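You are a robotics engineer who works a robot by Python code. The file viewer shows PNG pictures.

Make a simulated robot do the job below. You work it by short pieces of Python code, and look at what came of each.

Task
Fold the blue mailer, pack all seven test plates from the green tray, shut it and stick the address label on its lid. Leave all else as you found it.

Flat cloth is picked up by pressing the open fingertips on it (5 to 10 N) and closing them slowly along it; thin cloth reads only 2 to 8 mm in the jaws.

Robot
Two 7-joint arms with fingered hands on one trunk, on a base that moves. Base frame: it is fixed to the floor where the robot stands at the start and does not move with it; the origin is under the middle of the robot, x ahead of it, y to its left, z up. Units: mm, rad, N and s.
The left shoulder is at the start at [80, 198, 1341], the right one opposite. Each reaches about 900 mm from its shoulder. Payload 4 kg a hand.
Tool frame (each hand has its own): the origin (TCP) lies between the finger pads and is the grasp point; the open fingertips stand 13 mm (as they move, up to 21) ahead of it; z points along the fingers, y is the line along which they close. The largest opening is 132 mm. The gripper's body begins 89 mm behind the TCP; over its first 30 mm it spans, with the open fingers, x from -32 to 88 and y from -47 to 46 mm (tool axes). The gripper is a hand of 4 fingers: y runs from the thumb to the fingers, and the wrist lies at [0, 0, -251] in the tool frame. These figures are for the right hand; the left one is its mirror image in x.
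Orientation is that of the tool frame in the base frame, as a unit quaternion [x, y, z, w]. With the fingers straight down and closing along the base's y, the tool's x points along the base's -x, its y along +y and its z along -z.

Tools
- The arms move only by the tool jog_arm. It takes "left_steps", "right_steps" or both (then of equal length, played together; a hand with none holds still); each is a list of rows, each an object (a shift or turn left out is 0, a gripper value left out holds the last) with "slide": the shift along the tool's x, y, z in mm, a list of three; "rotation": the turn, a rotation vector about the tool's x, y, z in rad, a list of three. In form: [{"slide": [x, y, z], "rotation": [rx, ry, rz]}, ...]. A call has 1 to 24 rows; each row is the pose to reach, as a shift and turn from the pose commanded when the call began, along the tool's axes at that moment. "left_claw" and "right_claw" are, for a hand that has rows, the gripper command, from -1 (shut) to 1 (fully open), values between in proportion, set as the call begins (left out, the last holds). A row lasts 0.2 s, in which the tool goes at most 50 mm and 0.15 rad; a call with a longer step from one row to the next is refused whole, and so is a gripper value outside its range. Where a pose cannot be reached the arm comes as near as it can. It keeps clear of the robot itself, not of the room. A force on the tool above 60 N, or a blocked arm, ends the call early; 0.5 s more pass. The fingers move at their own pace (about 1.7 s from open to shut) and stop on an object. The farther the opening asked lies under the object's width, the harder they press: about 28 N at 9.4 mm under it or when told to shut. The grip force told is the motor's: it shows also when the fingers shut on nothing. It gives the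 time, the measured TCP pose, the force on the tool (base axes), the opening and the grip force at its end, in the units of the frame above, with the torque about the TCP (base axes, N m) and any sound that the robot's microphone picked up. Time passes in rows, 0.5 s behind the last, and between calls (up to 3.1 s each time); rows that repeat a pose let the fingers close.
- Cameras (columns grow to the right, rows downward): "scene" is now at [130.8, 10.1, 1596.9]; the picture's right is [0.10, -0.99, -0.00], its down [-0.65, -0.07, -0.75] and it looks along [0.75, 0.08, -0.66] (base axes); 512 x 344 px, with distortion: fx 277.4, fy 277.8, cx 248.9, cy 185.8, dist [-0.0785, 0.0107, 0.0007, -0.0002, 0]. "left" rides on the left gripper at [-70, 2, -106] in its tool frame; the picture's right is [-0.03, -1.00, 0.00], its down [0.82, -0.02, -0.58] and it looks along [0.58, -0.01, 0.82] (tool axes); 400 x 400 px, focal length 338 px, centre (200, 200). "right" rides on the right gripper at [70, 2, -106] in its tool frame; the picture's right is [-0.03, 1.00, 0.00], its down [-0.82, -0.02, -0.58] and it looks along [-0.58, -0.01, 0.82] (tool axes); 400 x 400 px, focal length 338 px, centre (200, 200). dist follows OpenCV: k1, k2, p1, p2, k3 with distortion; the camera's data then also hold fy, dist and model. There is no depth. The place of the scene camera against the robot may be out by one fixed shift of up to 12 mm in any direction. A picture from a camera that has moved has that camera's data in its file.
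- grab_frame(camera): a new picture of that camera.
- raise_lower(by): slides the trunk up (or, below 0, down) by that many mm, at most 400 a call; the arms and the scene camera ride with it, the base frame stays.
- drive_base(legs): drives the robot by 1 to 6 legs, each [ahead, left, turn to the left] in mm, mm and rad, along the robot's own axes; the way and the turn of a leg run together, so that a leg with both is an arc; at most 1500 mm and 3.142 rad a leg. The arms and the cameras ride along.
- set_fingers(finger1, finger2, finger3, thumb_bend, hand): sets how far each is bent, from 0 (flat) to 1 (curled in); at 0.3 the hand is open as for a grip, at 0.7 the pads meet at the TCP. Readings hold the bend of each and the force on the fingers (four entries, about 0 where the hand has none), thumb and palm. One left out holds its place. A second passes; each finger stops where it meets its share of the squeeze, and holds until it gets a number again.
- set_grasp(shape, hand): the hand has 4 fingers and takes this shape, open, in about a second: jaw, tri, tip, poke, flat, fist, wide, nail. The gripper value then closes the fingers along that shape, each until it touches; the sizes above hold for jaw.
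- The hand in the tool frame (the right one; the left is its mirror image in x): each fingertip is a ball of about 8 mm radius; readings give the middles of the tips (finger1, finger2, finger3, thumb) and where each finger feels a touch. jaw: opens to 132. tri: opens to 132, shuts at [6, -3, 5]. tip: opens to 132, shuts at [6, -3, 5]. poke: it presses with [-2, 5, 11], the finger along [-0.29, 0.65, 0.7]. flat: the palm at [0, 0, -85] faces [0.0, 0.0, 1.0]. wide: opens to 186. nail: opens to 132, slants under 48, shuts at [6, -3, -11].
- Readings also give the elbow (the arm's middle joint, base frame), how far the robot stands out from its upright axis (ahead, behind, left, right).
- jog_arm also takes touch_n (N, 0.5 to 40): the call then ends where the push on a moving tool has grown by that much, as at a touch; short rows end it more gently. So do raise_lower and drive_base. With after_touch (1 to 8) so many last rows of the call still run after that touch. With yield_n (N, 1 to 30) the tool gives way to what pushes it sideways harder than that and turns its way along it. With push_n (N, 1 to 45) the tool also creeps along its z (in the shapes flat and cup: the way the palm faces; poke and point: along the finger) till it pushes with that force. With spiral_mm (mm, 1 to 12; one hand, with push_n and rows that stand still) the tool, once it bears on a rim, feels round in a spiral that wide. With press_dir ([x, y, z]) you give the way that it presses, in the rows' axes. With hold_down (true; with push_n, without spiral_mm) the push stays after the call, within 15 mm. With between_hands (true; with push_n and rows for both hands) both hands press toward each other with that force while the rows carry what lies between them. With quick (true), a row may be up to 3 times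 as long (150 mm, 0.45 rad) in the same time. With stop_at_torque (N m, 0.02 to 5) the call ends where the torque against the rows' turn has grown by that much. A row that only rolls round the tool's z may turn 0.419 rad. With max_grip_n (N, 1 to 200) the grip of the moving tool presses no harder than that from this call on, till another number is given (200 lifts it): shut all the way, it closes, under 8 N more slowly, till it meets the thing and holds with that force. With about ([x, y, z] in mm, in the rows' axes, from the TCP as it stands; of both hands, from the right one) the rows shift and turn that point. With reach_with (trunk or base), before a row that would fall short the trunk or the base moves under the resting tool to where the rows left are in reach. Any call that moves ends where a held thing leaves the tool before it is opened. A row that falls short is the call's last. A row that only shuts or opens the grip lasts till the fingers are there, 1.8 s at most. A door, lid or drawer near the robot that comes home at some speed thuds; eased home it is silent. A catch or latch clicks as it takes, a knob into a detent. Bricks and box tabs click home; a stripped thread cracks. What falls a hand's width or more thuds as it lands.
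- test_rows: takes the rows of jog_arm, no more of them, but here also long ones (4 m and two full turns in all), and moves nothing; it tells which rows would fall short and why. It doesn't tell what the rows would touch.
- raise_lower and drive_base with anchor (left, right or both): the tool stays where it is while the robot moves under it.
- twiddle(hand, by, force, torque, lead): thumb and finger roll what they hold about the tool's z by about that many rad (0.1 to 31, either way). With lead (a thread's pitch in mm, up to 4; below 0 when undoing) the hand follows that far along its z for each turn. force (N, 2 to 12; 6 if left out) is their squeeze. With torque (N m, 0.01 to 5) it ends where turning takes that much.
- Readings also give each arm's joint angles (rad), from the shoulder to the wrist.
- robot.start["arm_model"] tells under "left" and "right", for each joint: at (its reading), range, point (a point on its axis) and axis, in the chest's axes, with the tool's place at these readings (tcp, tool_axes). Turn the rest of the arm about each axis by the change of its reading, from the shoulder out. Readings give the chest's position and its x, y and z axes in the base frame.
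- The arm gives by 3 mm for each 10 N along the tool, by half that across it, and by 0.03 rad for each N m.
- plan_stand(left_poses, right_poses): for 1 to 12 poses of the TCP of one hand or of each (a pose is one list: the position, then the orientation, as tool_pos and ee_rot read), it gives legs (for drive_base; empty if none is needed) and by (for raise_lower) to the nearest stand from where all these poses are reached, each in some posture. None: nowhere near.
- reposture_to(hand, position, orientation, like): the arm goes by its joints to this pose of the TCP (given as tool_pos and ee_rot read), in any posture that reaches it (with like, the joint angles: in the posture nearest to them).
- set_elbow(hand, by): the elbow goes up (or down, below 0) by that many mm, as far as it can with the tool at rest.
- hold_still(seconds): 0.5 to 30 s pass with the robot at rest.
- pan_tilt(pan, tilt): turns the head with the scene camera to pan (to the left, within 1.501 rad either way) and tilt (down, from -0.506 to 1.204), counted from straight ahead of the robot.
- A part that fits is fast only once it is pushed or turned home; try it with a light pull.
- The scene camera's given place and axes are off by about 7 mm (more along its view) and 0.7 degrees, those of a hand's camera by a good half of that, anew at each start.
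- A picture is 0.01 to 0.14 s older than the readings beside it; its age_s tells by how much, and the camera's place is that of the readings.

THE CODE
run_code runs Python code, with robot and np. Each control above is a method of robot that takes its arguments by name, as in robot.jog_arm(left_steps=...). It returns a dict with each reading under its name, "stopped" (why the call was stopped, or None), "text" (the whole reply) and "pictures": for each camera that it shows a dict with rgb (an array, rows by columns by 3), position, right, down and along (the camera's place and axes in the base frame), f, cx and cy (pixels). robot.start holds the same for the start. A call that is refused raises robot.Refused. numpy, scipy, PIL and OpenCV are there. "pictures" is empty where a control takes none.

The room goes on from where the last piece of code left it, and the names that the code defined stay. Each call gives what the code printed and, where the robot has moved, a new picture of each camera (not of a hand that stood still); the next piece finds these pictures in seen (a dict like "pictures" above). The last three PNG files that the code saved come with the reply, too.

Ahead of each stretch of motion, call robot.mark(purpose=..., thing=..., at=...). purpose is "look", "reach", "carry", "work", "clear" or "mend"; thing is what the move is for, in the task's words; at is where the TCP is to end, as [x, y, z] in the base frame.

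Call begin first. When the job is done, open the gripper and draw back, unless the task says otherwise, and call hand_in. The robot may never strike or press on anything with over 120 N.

Request:
begin()

```text
The code runs in /workdir/runs/start0.
time: 0.0
left_tool_pos: [369.4, 117.1, 987.2]
left_ee_rot: [0.001, 1.0, 0.0, 0.0]
left_force: [-0.6, 1.0, 0.6]
left_moment: [-0.01, 0.0, 0.01]
left_opening: 131.7
left_gripper_force: 0.0
left_shape: jaw
left_bend: [0.3, 0.3, 0.3, 0.3]
left_finger forces: [0.0, 0.0, 0.0, 0.0, 0.0, 0.1]
left_fingertips: [[-17.8, 74.2, 4.6], [18.0, 74.0, 5.3], [18.3, -74.2, 5.2], [-18.1, -73.7, 5.5]]
left_joint angles: [-0.269, -0.888, 1.635, 1.285, 1.95, 2.749, -2.496]
left_elbow: [90.7, 193.7, 1136.6]
right_tool_pos: [428.5, -164.6, 986.1]
right_ee_rot: [0.0, 1.0, 0.0, 0.0]
right_force: [0.5, -0.6, 0.7]
right_moment: [-0.01, -0.01, -0.01]
right_opening: 132.0
right_gripper_force: 0.1
right_shape: jaw
right_bend: [0.3, 0.3, 0.3, 0.3]
right_finger forces: [0.1, 0.1, 0.1, 0.0, 0.0, 0.1]
right_fingertips: [[17.8, 73.6, 5.4], [-17.7, 73.9, 4.6], [-17.9, -74.0, 5.4], [17.7, -73.7, 5.1]]
right_joint angles: [-0.093, -0.586, 1.503, 1.145, 1.847, 2.861, 0.368]
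right_elbow: [140.7, -195.3, 1125.5]
trunk travel left (down, up): [-750.0, 90.0]
robot x, y, heading: [2.4, -3.3, -0.002]
stands out: [486.0, 275.0, 299.0, 275.0]
chest position: [1.1, -0.1, 1340.1]
chest axes: [[1.0, 0.0, -0.0012], [0.0, 1.0, 0.0], [0.0012, 0.0, 1.0]]
head pan, tilt: [0.103, 0.716]
at 0 s; pictures: scene, right, left
```

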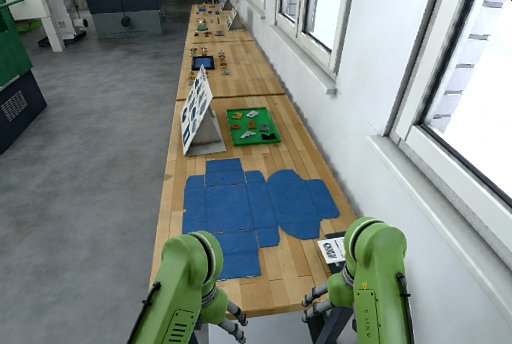

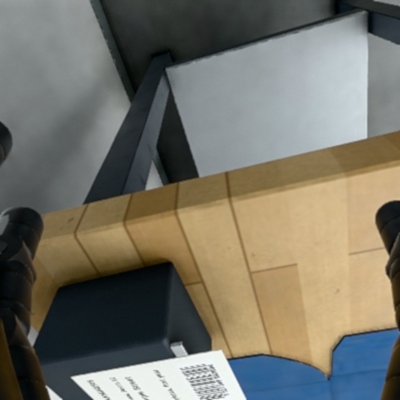

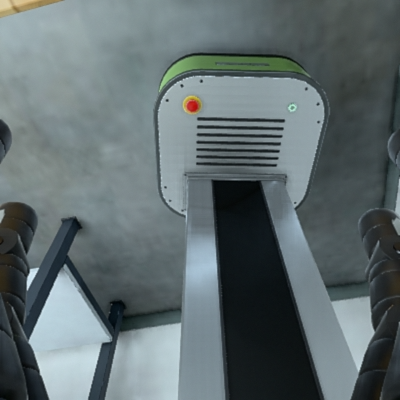

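```python
from PIL import Image
import cv2, json
print(robot.start.keys())
for k,v in robot.start.items():
    if k not in ('pictures','text'): print(k, v)
p=robot.start['pictures']
for k in p: print(k,{a:b for a,b in p[k].items() if a!='rgb'})
def up(img,name,s=3,box=None):
    im=Image.fromarray(np.asarray(img).astype(np.uint8))
    if box: im=im.crop(box)
    im=im.resize((int(im.width*s),int(im.height*s)),Image.LANCZOS); im.save(name)
up(p['scene']['rgb'],'a.png',5,(140,130,380,330))
up(p['scene']['rgb'],'b.png',8,(170,55,300,165))
print([m for m in dir(robot) if not m.startswith('_')])
```

```text
dict_keys(['stopped', 'text', 'time', 'left_tool_pos', 'left_ee_rot', 'left_force', 'left_moment', 'left_opening', 'left_gripper_force', 'left_shape', 'left_bend', 'left_finger forces', 'left_fingertips', 'left_joint angles', 'left_elbow', 'right_tool_pos', 'right_ee_rot', 'right_force', 'right_moment', 'right_opening', 'right_gripper_force', 'right_shape', 'right_bend', 'right_finger forces', 'right_fingertips', 'right_joint angles', 'right_elbow', 'trunk travel left (down, up)', 'robot x, y, heading', 'stands out', 'chest position', 'chest axes', 'head pan, tilt', 'pictures', 'arm_model'])
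stopped None
time 0.0
left_tool_pos [369.4, 117.1, 987.2]
left_ee_rot [0.001, 1.0, 0.0, 0.0]
left_force [-0.6, 1.0, 0.6]
left_moment [-0.01, 0.0, 0.01]
left_opening 131.7
left_gripper_force 0.0
left_shape jaw
left_bend [0.3, 0.3, 0.3, 0.3]
left_finger forces [0.0, 0.0, 0.0, 0.0, 0.0, 0.1]
left_fingertips [[-17.8, 74.2, 4.6], [18.0, 74.0, 5.3], [18.3, -74.2, 5.2], [-18.1, -73.7, 5.5]]
left_joint angles [-0.269, -0.888, 1.635, 1.285, 1.95, 2.749, -2.496]
left_elbow [90.7, 193.7, 1136.6]
right_tool_pos [428.5, -164.6, 986.1]
right_ee_rot [0.0, 1.0, 0.0, 0.0]
right_force [0.5, -0.6, 0.7]
right_moment [-0.01, -0.01, -0.01]
right_opening 132.0
right_gripper_force 0.1
right_shape jaw
right_bend [0.3, 0.3, 0.3, 0.3]
right_finger forces [0.1, 0.1, 0.1, 0.0, 0.0, 0.1]
right_fingertips [[17.8, 73.6, 5.4], [-17.7, 73.9, 4.6], [-17.9, -74.0, 5.4], [17.7, -73.7, 5.1]]
right_joint angles [-0.093, -0.586, 1.503, 1.145, 1.847, 2.861, 0.368]
right_elbow [140.7, -195.3, 1125.5]
trunk travel left (down, up) [-750.0, 90.0]
robot x, y, heading [2.4, -3.3, -0.002]
stands out [486.0, 275.0, 299.0, 275.0]
chest position [1.1, -0.1, 1340.1]
chest axes [[1.0, 0.0, -0.0012], [0.0, 1.0, 0.0], [0.0012, 0.0, 1.0]]
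head pan, tilt [0.103, 0.716]
arm_model {'left': {'at': [-0.26791, -0.88872, 1.63468, 1.28421, 1.94918, 2.74924, -2.49512], 'range': [[-1.8675, 1.8675], [-1.15192, 2.16421], [-0.45379, 1.65806], [0.03491, 2.56563], [-2.86234, 2.86234], [-2.86234, 2.86234], [-3.00197, 3.00197]], 'point': [[78.3, 197.6, 100.3], [78.4, 197.6, 0.2], [-47.1, 232.1, -105.8], [88.4, 194.9, -204.5], [188.2, 167.5, -193.4], [367.4, 118.3, -101.2], [367.5, 118.2, -171.2]], 'axis': [[-0.0012, 0.0, 1.0], [-0.2648, -0.9643, -0.0003], [-0.2648, -0.9643, -0.0003], [-0.2648, -0.9643, -0.0003], [-0.8638, 0.2373, -0.4443], [-0.6922, 0.5217, 0.4987], [-0.0018, 0.0005, 1.0]], 'slides': [False, False, False, False, False, False, False], 'tcp': [367.9, 118.2, -352.6], 'tool_axes': [[-1.0, -0.0002, -0.0018], [-0.0002, 1.0, -0.0005], [0.0018, -0.0005, -1.0]]}, 'right': {'at': [-0.09215, -0.58626, 1.50203, 1.14511, 1.84691, 2.86007, 0.36826], 'range': [[-1.8675, 1.8675], [-1.15192, 2.16421], [-0.45379, 1.65806], [0.03491, 2.56563], [-2.86234, 2.86234], [-2.86234, 2.86234], [-3.00197, 3.00197]], 'point': [[78.3, -197.5, 100.3], [78.4, -197.5, 0.2], [-13.9, -206.0, -139.8], [140.6, -191.7, -213.3], [243.3, -182.3, -199.1], [425.5, -165.4, -101.2], [425.6, -165.4, -171.2]], 'axis': [[0.0012, 0.0, -1.0], [0.0921, -0.9958, 0.0002], [0.0921, -0.9958, 0.0002], [0.0921, -0.9958, 0.0002], [0.8781, 0.0813, 0.4715], [0.8087, 0.3118, -0.4989], [0.0016, 0.0, -1.0]], 'slides': [False, False, False, False, False, False, False], 'tcp': [425.9, -165.4, -352.6], 'tool_axes': [[-1.0, 0.0, -0.0016], [0.0, 1.0, 0.0], [0.0016, 0.0, -1.0]]}}
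scene {'position': array([ 130.8,   10.1, 1596.9]), 'right': array([ 1.023e-01, -9.948e-01, -2.000e-04]), 'down': array([-0.654 , -0.0671, -0.7535]), 'along': array([ 0.7495,  0.0772, -0.6574]), 'f': 277.4, 'cx': 248.9, 'cy': 185.8, 'fy': 277.8, 'dist': array([-0.0785,  0.0107,  0.0007, -0.0002,  0.    ]), 'model': 'radial', 'age_s': 0.029}
right {'position': array([ 360.6, -163. , 1092.3]), 'right': array([2.610e-02, 9.997e-01, 6.000e-04]), 'down': array([ 0.816 , -0.0217,  0.5777]), 'along': array([ 0.5775, -0.0145, -0.8162]), 'f': 338.5, 'cx': 200.0, 'cy': 200.0, 'age_s': 0.026}
left {'position': array([ 441.3,  121. , 1092.9]), 'right': array([ 2.530e-02, -9.997e-01,  5.000e-04]), 'down': array([-0.8157, -0.0203,  0.578 ]), 'along': array([-0.5778, -0.0151, -0.816 ]), 'f': 338.5, 'cx': 200.0, 'cy': 200.0, 'age_s': 0.024}
['Refused', 'start']
at 0 s; pictures: a.png, b.png
```

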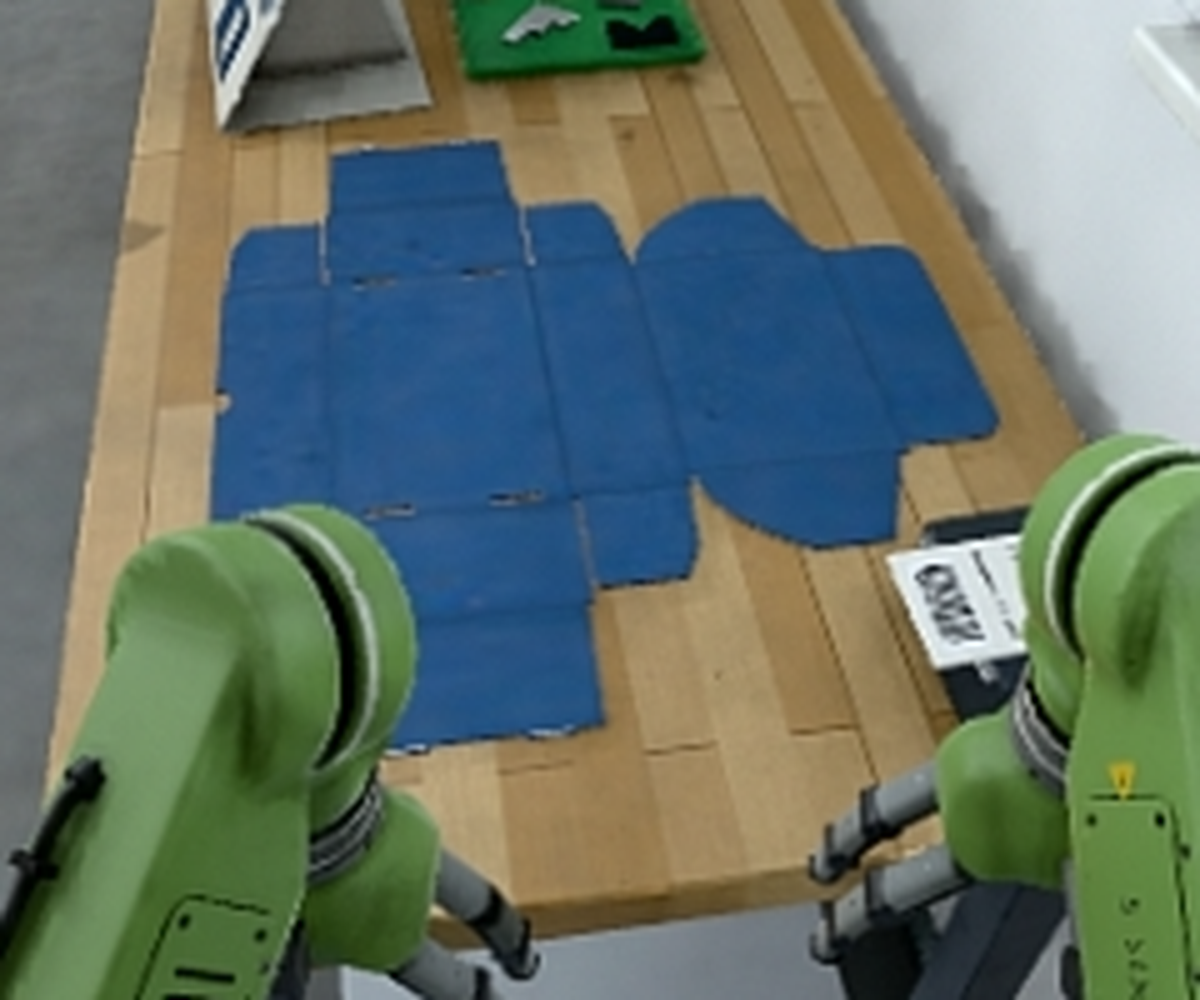

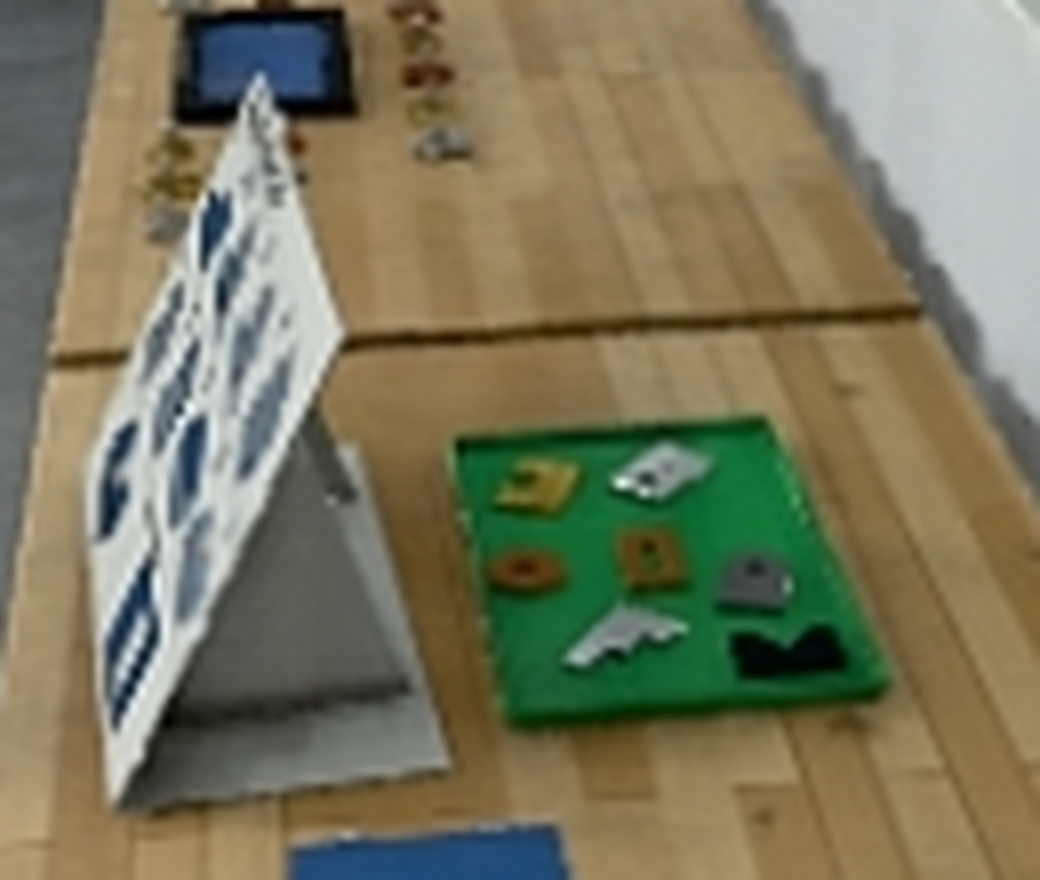

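```python
from scipy.spatial.transform import Rotation as R
np.set_printoptions(precision=1,suppress=True,linewidth=160)
def ray(c,u,v):
    f=c['f'];fy=c.get('fy',f)
    if 'dist' in c and c['dist'] is not None:
        K=np.array([[f,0,c['cx']],[0,fy,c['cy']],[0,0,1.]])
        x,y=cv2.undistortPoints(np.array([[[u,v]]],float),K,np.array(c['dist'],float))[0,0]
    else: x,y=(u-c['cx'])/f,(v-c['cy'])/fy
    d=x*np.array(c['right'])+y*np.array(c['down'])+np.array(c['along'])
    return np.array(c['position'],float),d/np.linalg.norm(d)
def onz(c,u,v,z):
    o,d=ray(c,u,v); return o+d*(z-o[2])/d[2]
def tri(*obs):
    A=np.zeros((3,3));b=np.zeros(3);rs=[ray(*o) for o in obs]
    for o,d in rs:
        M=np.eye(3)-np.outer(d,d);A+=M;b+=M@o
    x=np.linalg.solve(A,b)
    return x,[round(float(np.linalg.norm((np.eye(3)-np.outer(d,d))@(x-o))),1) for o,d in rs]
def proj(c,P):
    P=np.atleast_2d(np.array(P,float))-np.array(c['position'])
    z=P@np.array(c['along']);x=P@np.array(c['right'])/z;y=P@np.array(c['down'])/z
    if 'dist' in c and c['dist'] is not None:
        k1,k2,p1,p2,k3=c['dist'];r2=x*x+y*y;g=1+k1*r2+k2*r2**2+k3*r2**3
        x,y=x*g+2*p1*x*y+p2*(r2+2*x*x),y*g+p1*(r2+2*y*y)+2*p2*x*y
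    return np.stack([c['f']*x+c['cx'],c.get('fy',c['f'])*y+c['cy']],-1)
s0=p['scene'];r0=p['right']
print(tri((s0,278.7,225.8),(r0,330,378)))
print(tri((s0,317.5,240.8),(r0,245,405)))
print(tri((s0,327,263.5),(r0,221,350)))
up(r0['rgb'],'a.png',3)
```

```text
(array([738.7, -27.7, 900.1]), [2.3, 2.3])
(array([ 629. , -134.3,  974.5]), [2.7, 2.7])
(array([ 556.4, -153.2,  974.4]), [2.2, 2.2])
at 0 s; pictures: a.png
```

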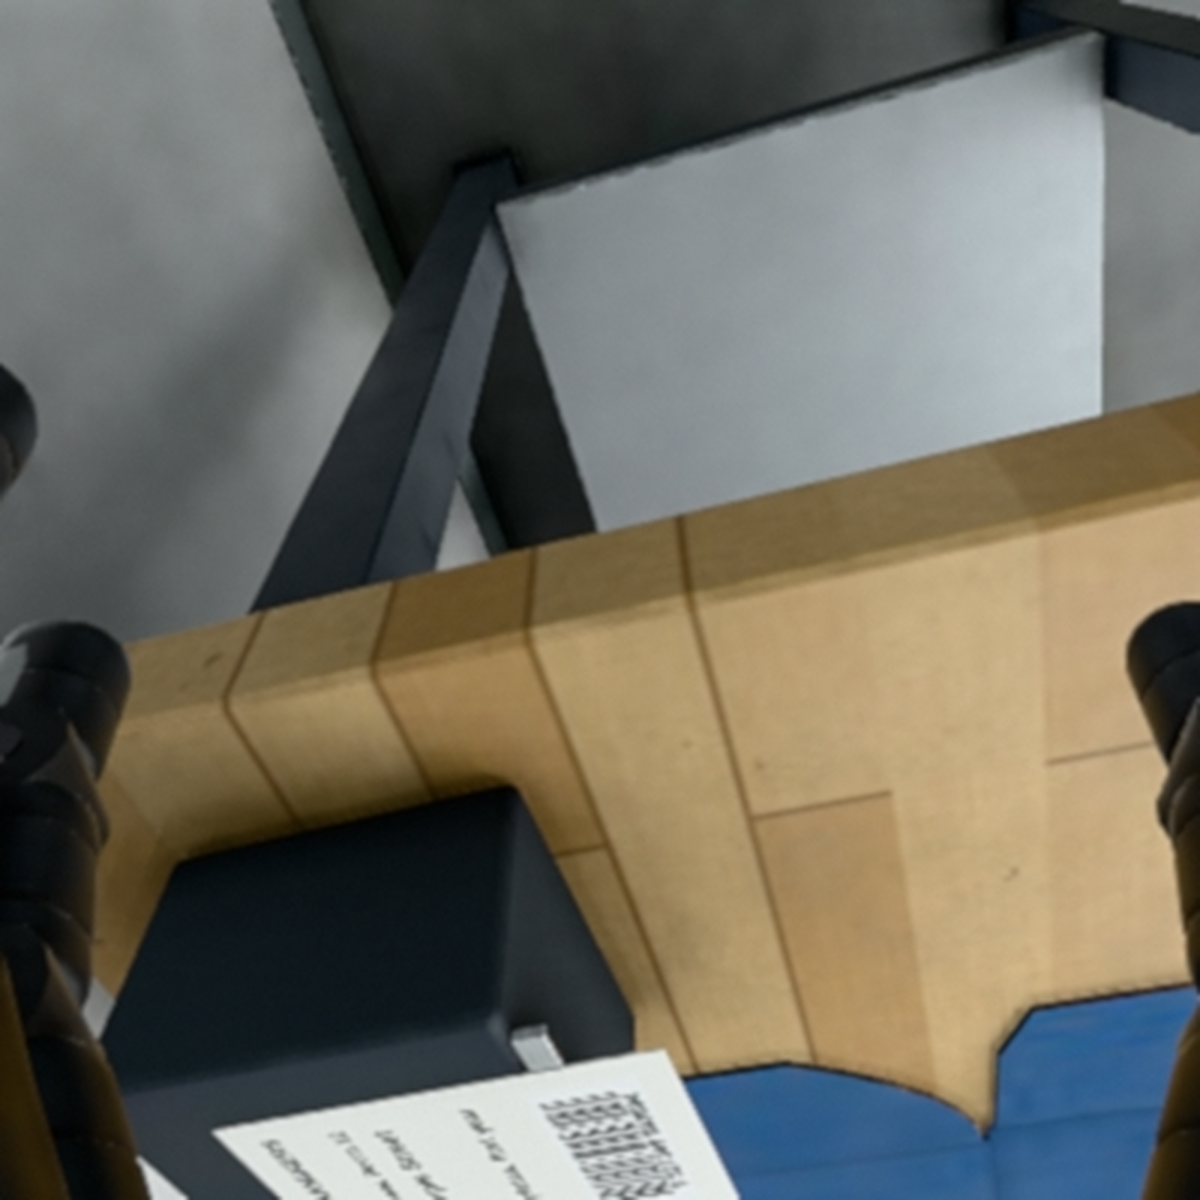

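```python
def topview(c,name,x0,x1,y0,y1,z,s=1.5,grid=50):
    xs=np.arange(x1,x0,-1/s);ys=np.arange(y1,y0,-1/s)
    X,Y=np.meshgrid(xs,ys,indexing='ij')
    uv=proj(c,np.stack([X.ravel(),Y.ravel(),np.full(X.size,z)],-1)).reshape(X.shape+(2,)).astype(np.float32)
    im=cv2.remap(np.asarray(c['rgb']).astype(np.uint8),uv[...,0],uv[...,1],cv2.INTER_CUBIC)
    im=np.ascontiguousarray(im)
    if grid:
        for x in range(int(np.ceil(x0/grid))*grid,int(x1),grid):
            r=int((x1-x)*s);cv2.line(im,(0,r),(10,r),(255,255,0),1);cv2.putText(im,str(x),(12,r+4),0,0.4,(255,255,0),1)
        for y in range(int(np.ceil(y0/grid))*grid,int(y1),grid):
            q=int((y1-y)*s);cv2.line(im,(q,0),(q,10),(255,255,0),1);cv2.putText(im,str(y),(q-12,22),0,0.4,(255,255,0),1)
        for x in range(int(np.ceil(x0/grid))*grid,int(x1),grid):
            for y in range(int(np.ceil(y0/grid))*grid,int(y1),grid):
                cv2.circle(im,(int((y1-y)*s),int((x1-x)*s)),1,(255,255,0),-1)
    Image.fromarray(im).save(name)
topview(s0,'a.png',400,1700,-450,550,900,1.0,100)
def sp(a,b): return 140+a/5-0.4,130+b/5-0.4
for n,(a,b) in dict(floor_fl=(330,287),floor_bl=(530,265),floor_br=(572,495),floor_fr=(335,513),front_l=(222,297),lid_l=(637,262),lid_r=(695,480),lidtip_l=(828,250),lidtip_r=(902,450),tuck_r=(1000,425),side_l1=(330,155),side_l2=(498,142),side_r=(604,722),sr_mid=(592,605),edge1=(155,10),edge2=(50,780),end1=(450,925),end2=(810,872),far=(830,0),far2=(1080,435)).items():
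    print(n,onz(s0,*sp(a,b),900))
```

```text
floor_fl [901.6 255.3 900. ]
floor_bl [942.8 106.6 900. ]
floor_br [716.7  53.8 900. ]
floor_fr [685.9 204.1 900. ]
front_l [882.  334.6 900. ]
lid_l [954.8  24.3 900. ]
lid_r [737.6 -25.6 900. ]
lidtip_l [ 984.9 -124.7  900. ]
lidtip_r [ 777.7 -164.3  900. ]
tuck_r [ 807.5 -234.2  900. ]
side_l1 [1069.3  293.   900. ]
side_l2 [1102.6  152.3  900. ]
side_r [553.2  21.1 900. ]
sr_mid [632.   34.1 900. ]
edge1 [1293.8  522.1  900. ]
edge2 [483.7 320.6 900. ]
end1 [429.5  89.9 900. ]
end2 [475.5 -92.  900. ]
far [1380.8 -147.4  900. ]
far2 [ 803.3 -288.5  900. ]
at 0 s; pictures: a.png
```

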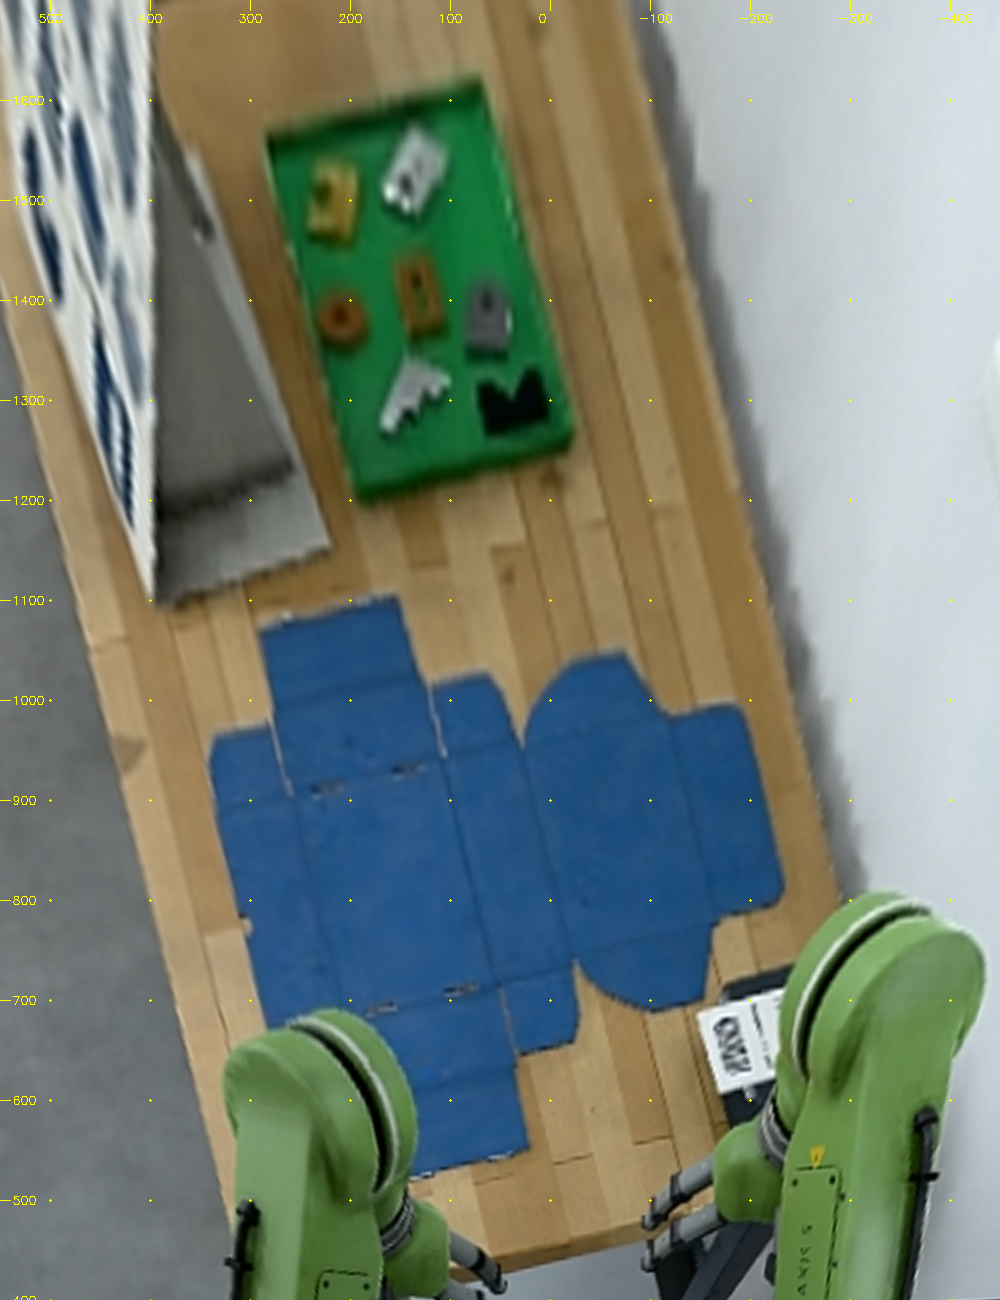

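```python
robot.mark(purpose="look",thing="aisle beside the bench",at=[369,117,987])
r=robot.pan_tilt(pan=1.0,tilt=0.8)
print(r['text'])
c=robot.grab_frame(camera='scene')['pictures']['scene']
up(c['rgb'],'a.png',2)
```

```text
time: 1.6
left_tool_pos: [370.4, 116.8, 985.9]
left_ee_rot: [0.001, 1.0, 0.0, -0.001]
left_force: [-0.8, 0.1, 0.9]
left_moment: [-0.02, -0.01, 0.01]
left_opening: 131.7
left_gripper_force: 0.0
left_shape: jaw
left_bend: [0.3, 0.3, 0.3, 0.3]
left_finger forces: [0.1, 0.0, 0.1, 0.0, 0.1, 0.1]
left_fingertips: [[-17.8, 74.2, 4.6], [18.0, 74.0, 5.3], [18.3, -74.2, 5.2], [-18.1, -73.7, 5.5]]
left_joint angles: [-0.269, -0.887, 1.634, 1.283, 1.95, 2.749, -2.494]
left_elbow: [90.7, 193.7, 1136.6]
right_tool_pos: [428.7, -164.7, 986.4]
right_ee_rot: [0.0, 1.0, 0.0, -0.001]
right_force: [-0.1, 0.3, 0.8]
right_moment: [0.0, 0.01, 0.0]
right_opening: 132.0
right_gripper_force: 0.0
right_shape: jaw
right_bend: [0.3, 0.3, 0.3, 0.3]
right_finger forces: [0.0, 0.2, 0.0, 0.0, 0.0, 0.1]
right_fingertips: [[17.8, 73.6, 5.4], [-17.7, 73.9, 4.6], [-17.9, -74.0, 5.4], [17.7, -73.7, 5.1]]
right_joint angles: [-0.091, -0.586, 1.506, 1.14, 1.845, 2.862, 0.367]
right_elbow: [143.3, -192.2, 1125.2]
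trunk travel left (down, up): [-750.0, 90.0]
robot x, y, heading: [2.4, -3.3, -0.002]
stands out: [486.0, 275.0, 299.0, 275.0]
chest position: [1.3, 0.0, 1340.1]
chest axes: [[1.0, 0.0, -0.0012], [0.0, 1.0, 0.0], [0.0012, 0.0, 1.0]]
head pan, tilt: [1.0, 0.799]
at 2 s; pictures: scene, a.png
```

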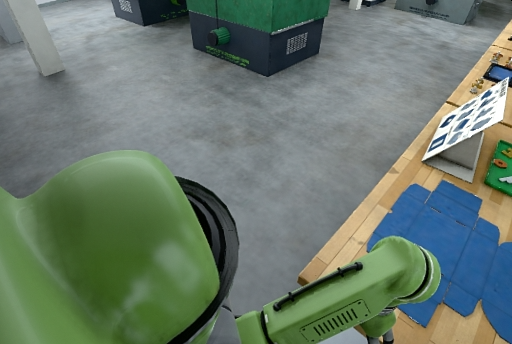

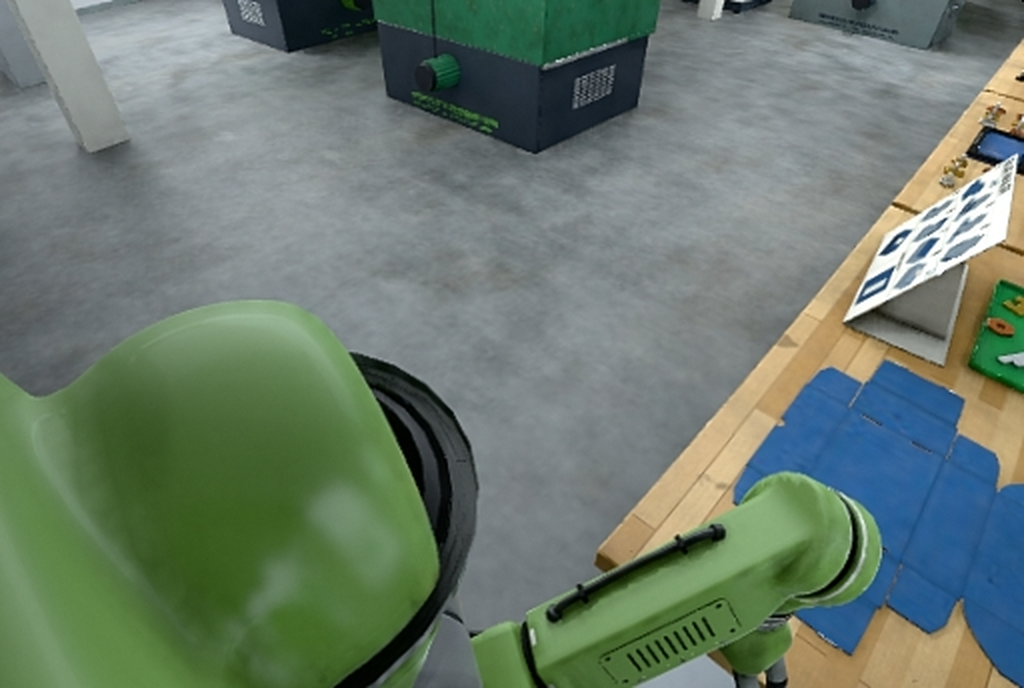

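```python
AM=robot.start['arm_model']
def rotm(a,t):
    a=np.array(a,float);a/=np.linalg.norm(a)
    K=np.array([[0,-a[2],a[1]],[a[2],0,-a[0]],[-a[1],a[0],0]])
    return np.eye(3)+np.sin(t)*K+(1-np.cos(t))*K@K
def fk(h,q,full=False):
    m=AM[h];Rm=np.eye(3);t=np.zeros(3);pts=[];axs=[]
    for i in range(7):
        pt=np.array(m['point'][i]);a=np.array(m['axis'][i]);a=a/np.linalg.norm(a)
        pts.append(Rm@pt+t);axs.append(Rm@a)
        Ri=rotm(a,q[i]-m['at'][i])
        t=t+Rm@(pt-Ri@pt);Rm=Rm@Ri
    P=Rm@np.array(m['tcp'])+t;Ro=Rm@np.array(m['tool_axes']).T
    return (P,Ro,np.array(pts),np.array(axs)) if full else (P,Ro)
def ik(h,P,Ro,q0,it=120):
    q=np.array(q0,float);rg=np.array(AM[h]['range']);lo,hi=rg[:,0]+0.02,rg[:,1]-0.02
    q=np.clip(q,lo,hi)
    for k in range(it):
        p_,R_,pts,axs=fk(h,q,True)
        e=np.r_[(P-p_)/200,R.from_matrix(Ro@R_.T).as_rotvec()]
        if np.linalg.norm(e)<1e-3: break
        J=np.vstack([np.cross(axs,p_-pts).T/200,axs.T])
        n=np.linalg.norm(e); ee=e*min(1,0.4/n)
        W=np.ones(7)
        for _ in range(3):
            Jw=J*W;dq=W*(Jw.T@np.linalg.solve(Jw@Jw.T+0.002*np.eye(6),ee))
            bad=((q+dq<lo)&(dq<0)&(q<lo+1e-3))|((q+dq>hi)&(dq>0)&(q>hi-1e-3))
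            if not (bad&(W>0)).any(): break
            W[bad]=0
        q=np.clip(q+dq,lo,hi)
    p_,R_=fk(h,q)
    return q,np.linalg.norm(P-p_),R.from_matrix(Ro@R_.T).magnitude()
print(fk('right',robot.start['right_joint angles']))
rng=np.random.default_rng(0)
def reach(h,P,Ro,n=6):
    rg=np.array(AM[h]['range'])
    for k in range(n):
        q0=np.array([0,-0.3,1,1,1.5*(1 if k%2 else -1),2*(1 if k%2 else -1),0])+rng.normal(0,0.5,7)*(k>1)
        q,ep,er=ik(h,np.array(P,float),Ro,q0,60)
        if ep<2 and er<0.01: return q
    return None
Rd=np.diag([-1.,1,-1])
for zc in (1340,1250):
  for tilt in (0,0.5,1.0):
    Ro=rotm([0,1,0],-tilt)@Rd
    print(zc,tilt,[ (x, int(reach('right',[x,-100,910-zc],Ro,4) is not None)) for x in range(300,951,50)])
```

```text
(array([ 426.1, -164.9, -352.1]), array([[-1., -0.,  0.],
       [-0.,  1.,  0.],
       [-0.,  0., -1.]]))
1340 0 [(300, 1), (350, 1), (400, 1), (450, 1), (500, 1), (550, 1), (600, 1), (650, 1), (700, 0), (750, 0), (800, 0), (850, 0), (900, 0), (950, 0)]
1340 0.5 [(300, 1), (350, 1), (400, 1), (450, 1), (500, 1), (550, 1), (600, 1), (650, 1), (700, 1), (750, 1), (800, 1), (850, 0), (900, 0), (950, 0)]
1340 1.0 [(300, 1), (350, 1), (400, 1), (450, 1), (500, 1), (550, 1), (600, 1), (650, 1), (700, 1), (750, 1), (800, 1), (850, 1), (900, 0), (950, 0)]
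1250 0 [(300, 0), (350, 0), (400, 1), (450, 1), (500, 1), (550, 1), (600, 1), (650, 1), (700, 1), (750, 0), (800, 0), (850, 0), (900, 0), (950, 0)]
1250 0.5 [(300, 1), (350, 1), (400, 1), (450, 1), (500, 1), (550, 1), (600, 1), (650, 1), (700, 1), (750, 1), (800, 1), (850, 0), (900, 0), (950, 0)]
1250 1.0 [(300, 1), (350, 1), (400, 1), (450, 1), (500, 1), (550, 1), (600, 1), (650, 1), (700, 1), (750, 1), (800, 1), (850, 1), (900, 0), (950, 0)]
at 2 s; pictures: none, as the robot has not moved
```

```python
TA=0.2445
Uv=np.array([np.cos(TA),np.sin(TA)]);Vv=np.array([-np.sin(TA),np.cos(TA)])
def uv2xy(u,v): return u*Uv+v*Vv
def leg(frm,to):
    d=np.array(to[:2])-np.array(frm[:2]);h=frm[2];th=to[2]-frm[2]
    d=np.array([[np.cos(h),np.sin(h)],[-np.sin(h),np.cos(h)]])@d
    if abs(th)<1e-4: return [float(d[0]),float(d[1]),0.0]
    V=np.array([[np.sin(th),-(1-np.cos(th))],[1-np.cos(th),np.sin(th)]])/th
    a=np.linalg.solve(V,d);return [float(a[0]),float(a[1]),float(th)]
cur=r['robot x, y, heading']
w1=list(uv2xy(150,580))+[-0.35]
robot.mark(purpose="reach",thing="blue mailer (stand at the bench's long side)",at=[850,200,986])
r=robot.drive_base(legs=[leg(cur,w1)])
print(w1,r['robot x, y, heading'],r['stopped'],r['left_tool_pos'],r['right_tool_pos'],r['stands out'])
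```

```text
[np.float64(5.137461299902952), np.float64(599.0606033544452), -0.35] [1.5, 602.9, -0.348] None [390.9, 588.4, 987.6] [348.8, 301.9, 987.8] [486.0, 275.0, 300.0, 275.0]
at 6 s; pictures: scene, right, left
```

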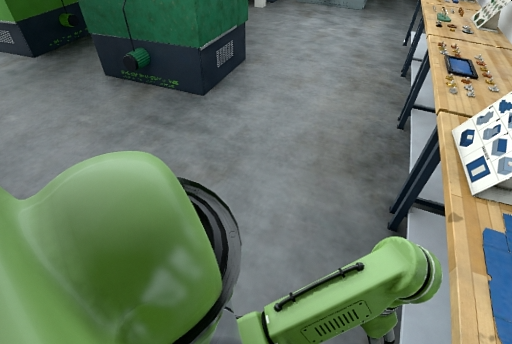

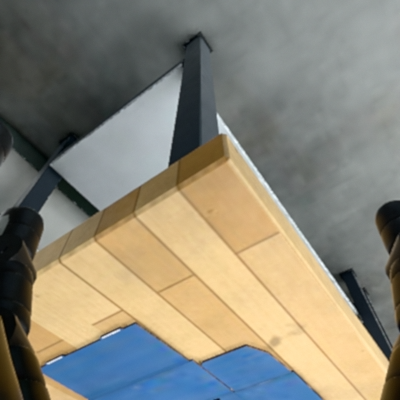

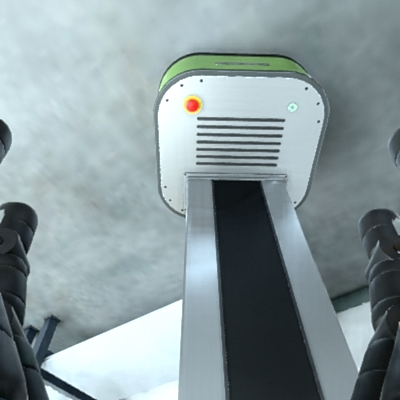

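```python
cur=r['robot x, y, heading']
hd=0.235-np.pi/2
C0=np.array([811.7,155])
w2=list(C0-540*np.array([np.cos(hd),np.sin(hd)]))+[hd]
r=robot.drive_base(legs=[leg(cur,w2)])
print(w2,r['robot x, y, heading'],r['stopped'],r['left_tool_pos'],r['right_tool_pos'],r['stands out'])
cc=robot.grab_frame(camera='scene')['pictures']['scene']
up(cc['rgb'],'a.png',2)
```

```text
[np.float64(685.964787823295), np.float64(680.1577443196272), -1.3357963267948967] [694.2, 678.2, -1.338] None [887.5, 347.0, 987.8] [626.1, 225.1, 987.2] [484.0, 275.0, 298.0, 275.0]
at 10 s; pictures: scene, right, left, a.png
```

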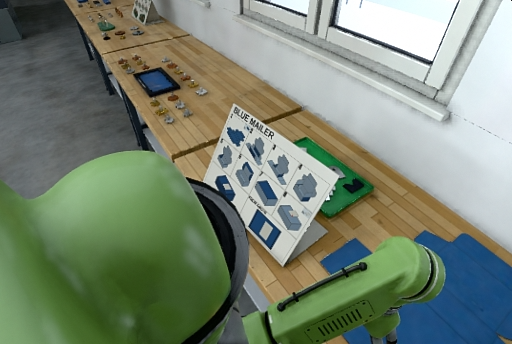

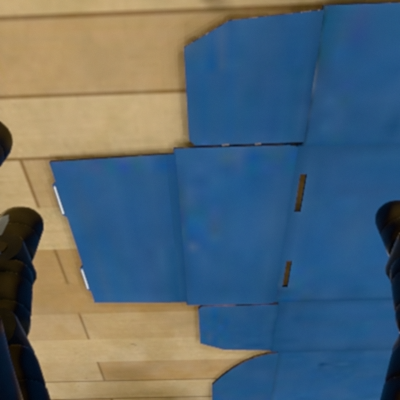

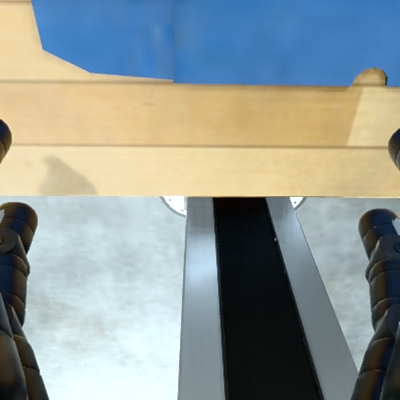

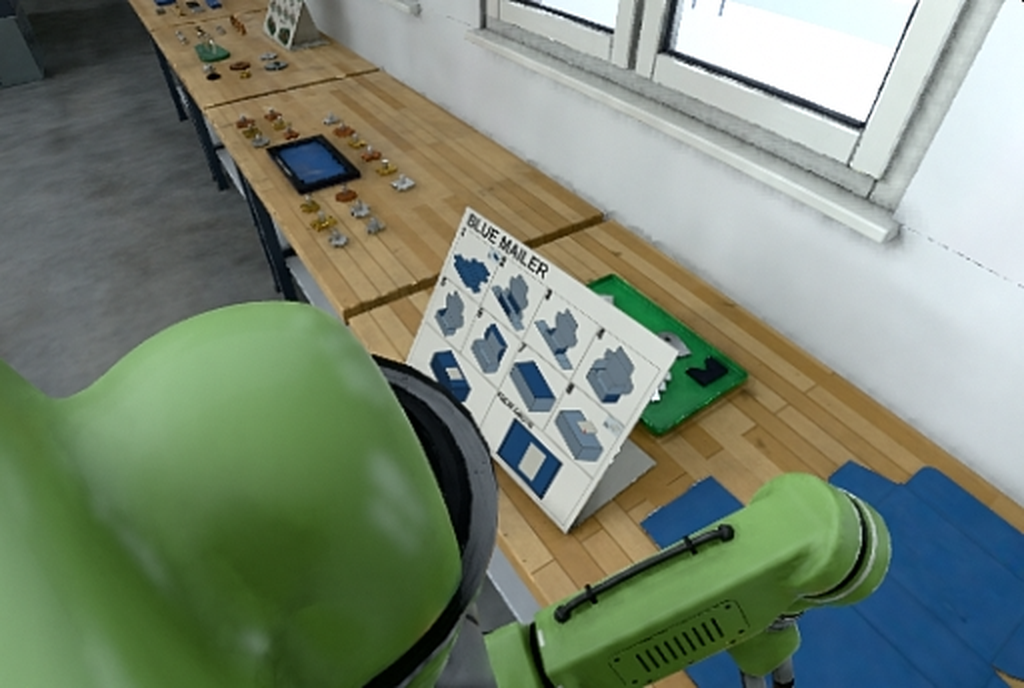

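```python
def grab(cam,n=1):
    cs=[robot.grab_frame(camera=cam)['pictures'][cam] for i in range(n)]
    c=dict(cs[-1]);c['rgb']=np.mean([np.asarray(k['rgb'],float) for k in cs],0).round().astype(np.uint8);return c
cc=grab('scene',6); card0=cc
src=np.float32([[468,207],[678,341],[566,533],[385,395]])/2-0.25
W_,H_=1260,900
M=cv2.getPerspectiveTransform(src,np.float32([[30,30],[W_-30,30],[W_-30,H_-30],[30,H_-30]]))
Image.fromarray(cv2.warpPerspective(cc['rgb'],M,(W_,H_),flags=cv2.INTER_LANCZOS4)).save('a.png')
r1=grab('right',4);l1=grab('left',4)
up(r1['rgb'],'b.png',3)
up(cc['rgb'],'c.png',7,(195,95,385,275))
```

```text
at 10 s; pictures: a.png, b.png, c.png
```

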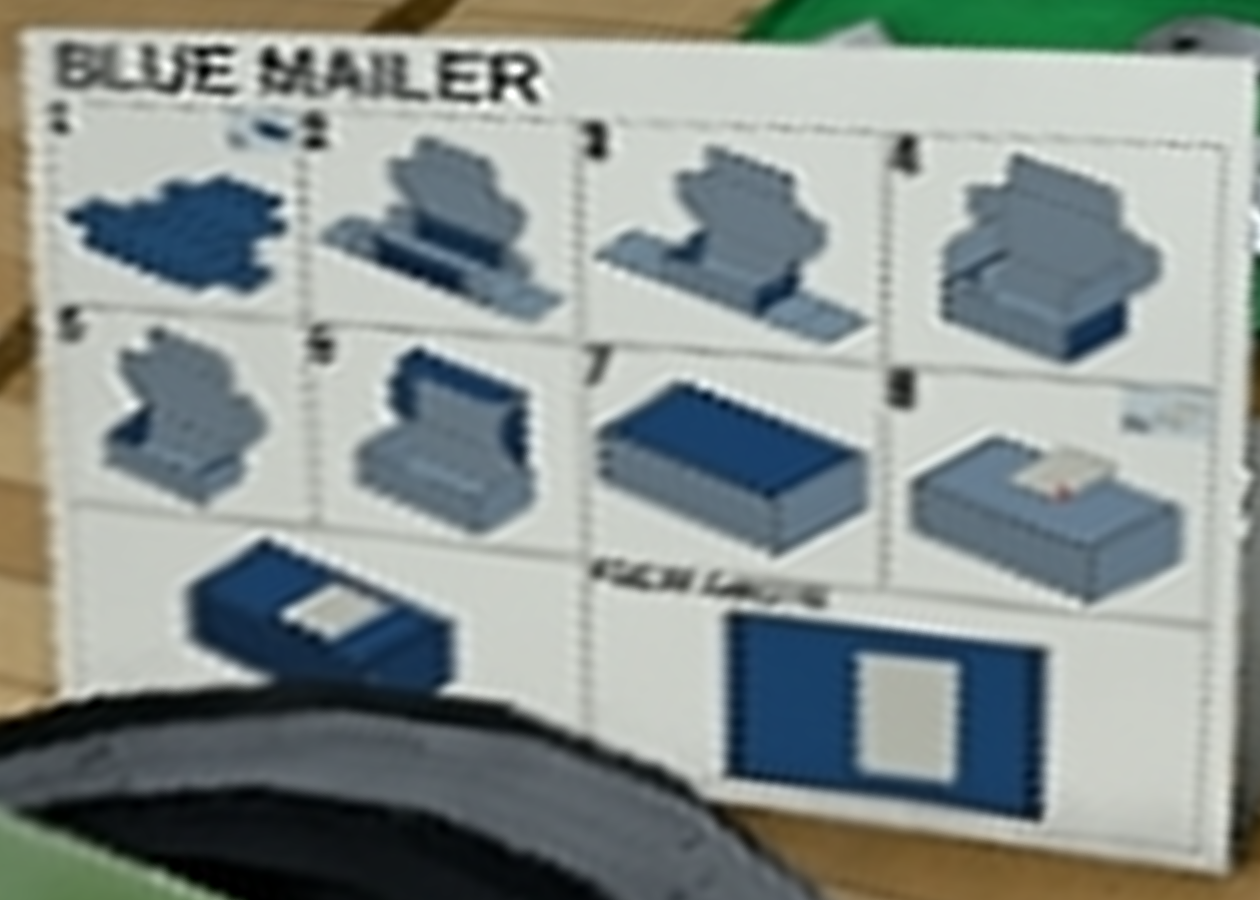

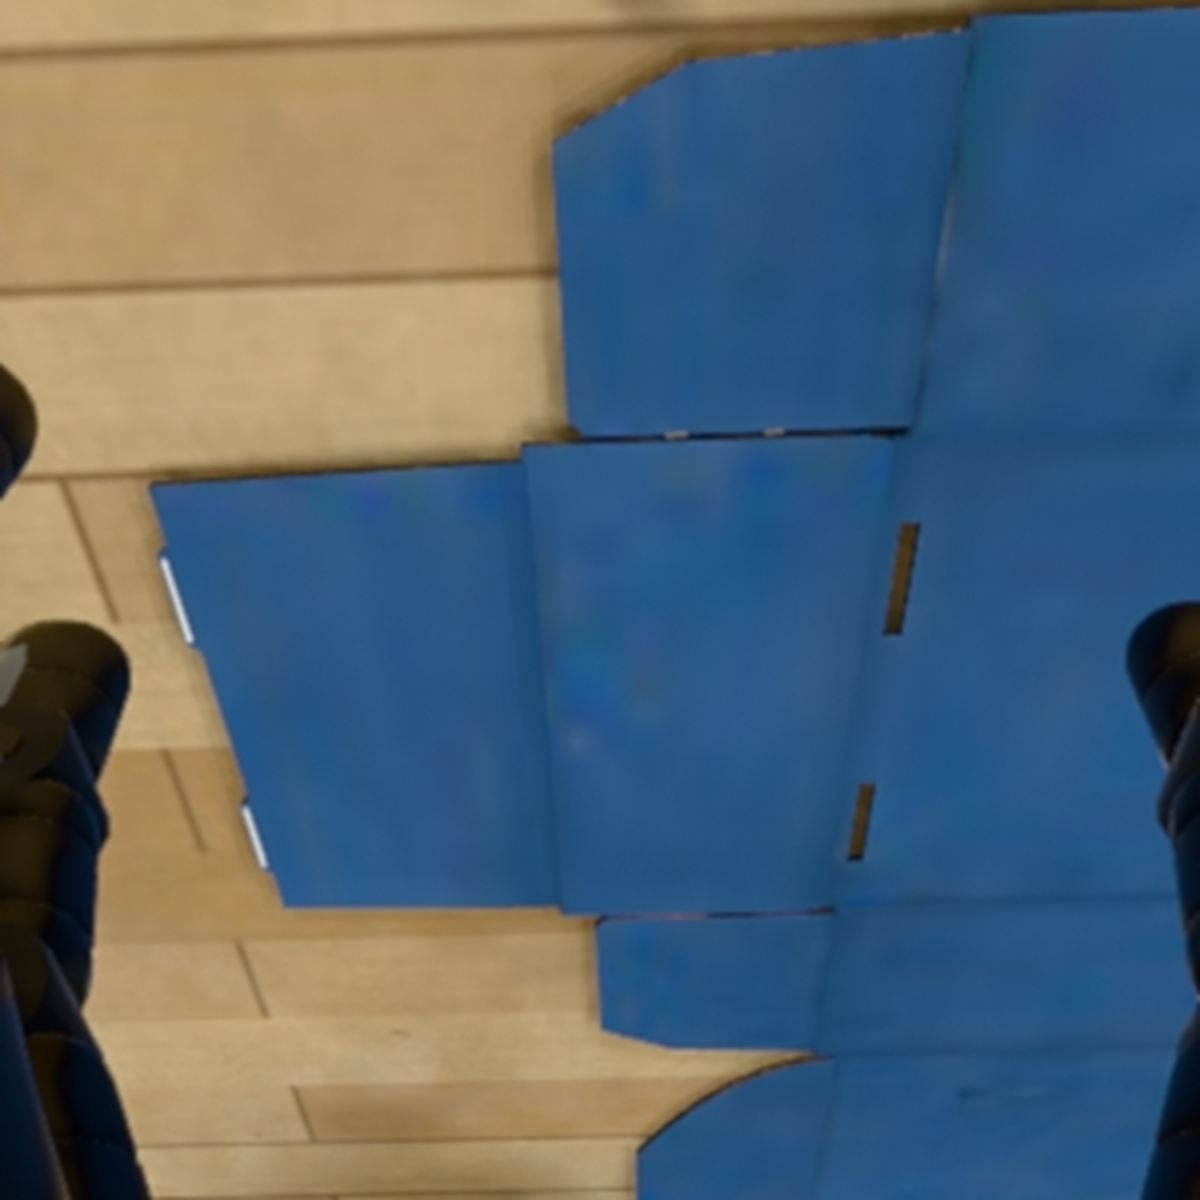

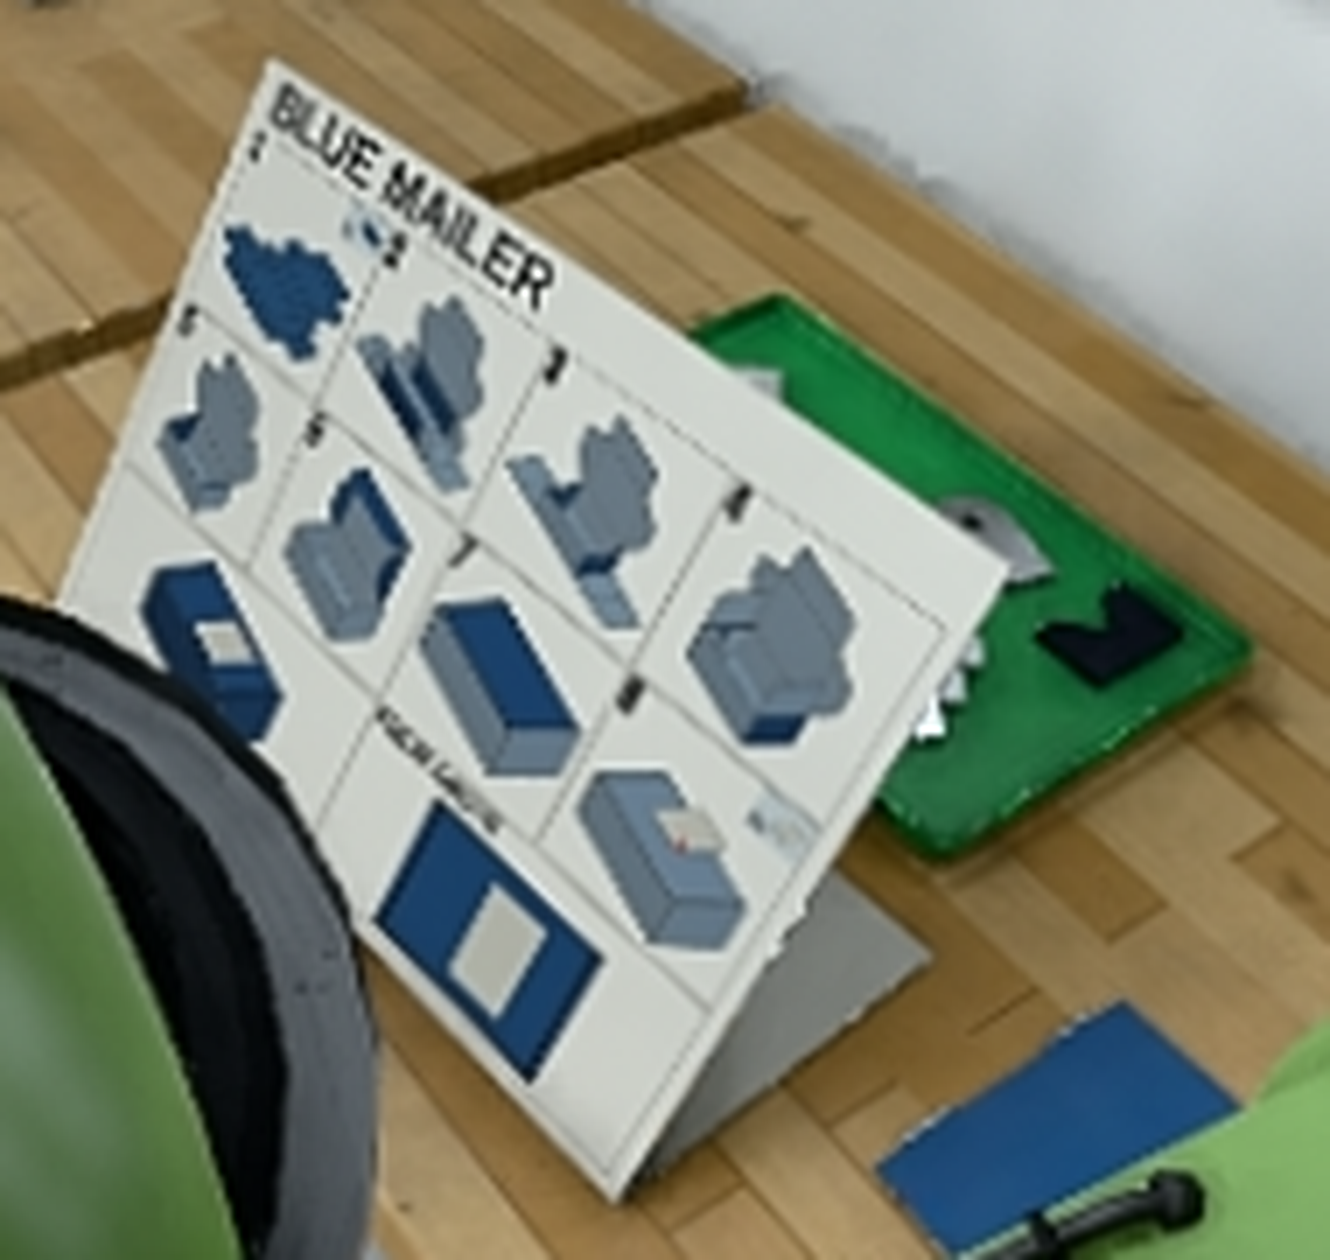

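```python
robot.mark(purpose="look",thing="blue mailer",at=r['right_tool_pos'])
r=robot.pan_tilt(pan=0.0,tilt=0.98)
s1=grab('scene',6)
up(s1['rgb'],'a.png',3)
W0=np.array([694.2,678.2,0]);WH=-1.338;RW=rotm([0,0,1],WH)
def toW(P): return (np.array(P,float)-W0)@RW
def toB(P): return RW@np.array(P,float)+W0
def camW(c):
    c=dict(c);c['position']=toW(c['position'])
    for k in('right','down','along'): c[k]=RW.T@np.array(c[k])
    return c
s1=camW(s1);r1=camW(r1);l1=camW(l1);s0w=camW(s0);r0w=camW(r0);card0=camW(card0)
print(s1['position'],r1['position'],l1['position'])
topview(s1,'b.png',250,1000,-450,450,902,1.4,50)
```

```text
[ 112.5   -4.  1572.9] [ 354.8 -167.7 1092.5] [ 435.4  113.5 1092.5]
at 12 s; pictures: scene, a.png, b.png
```

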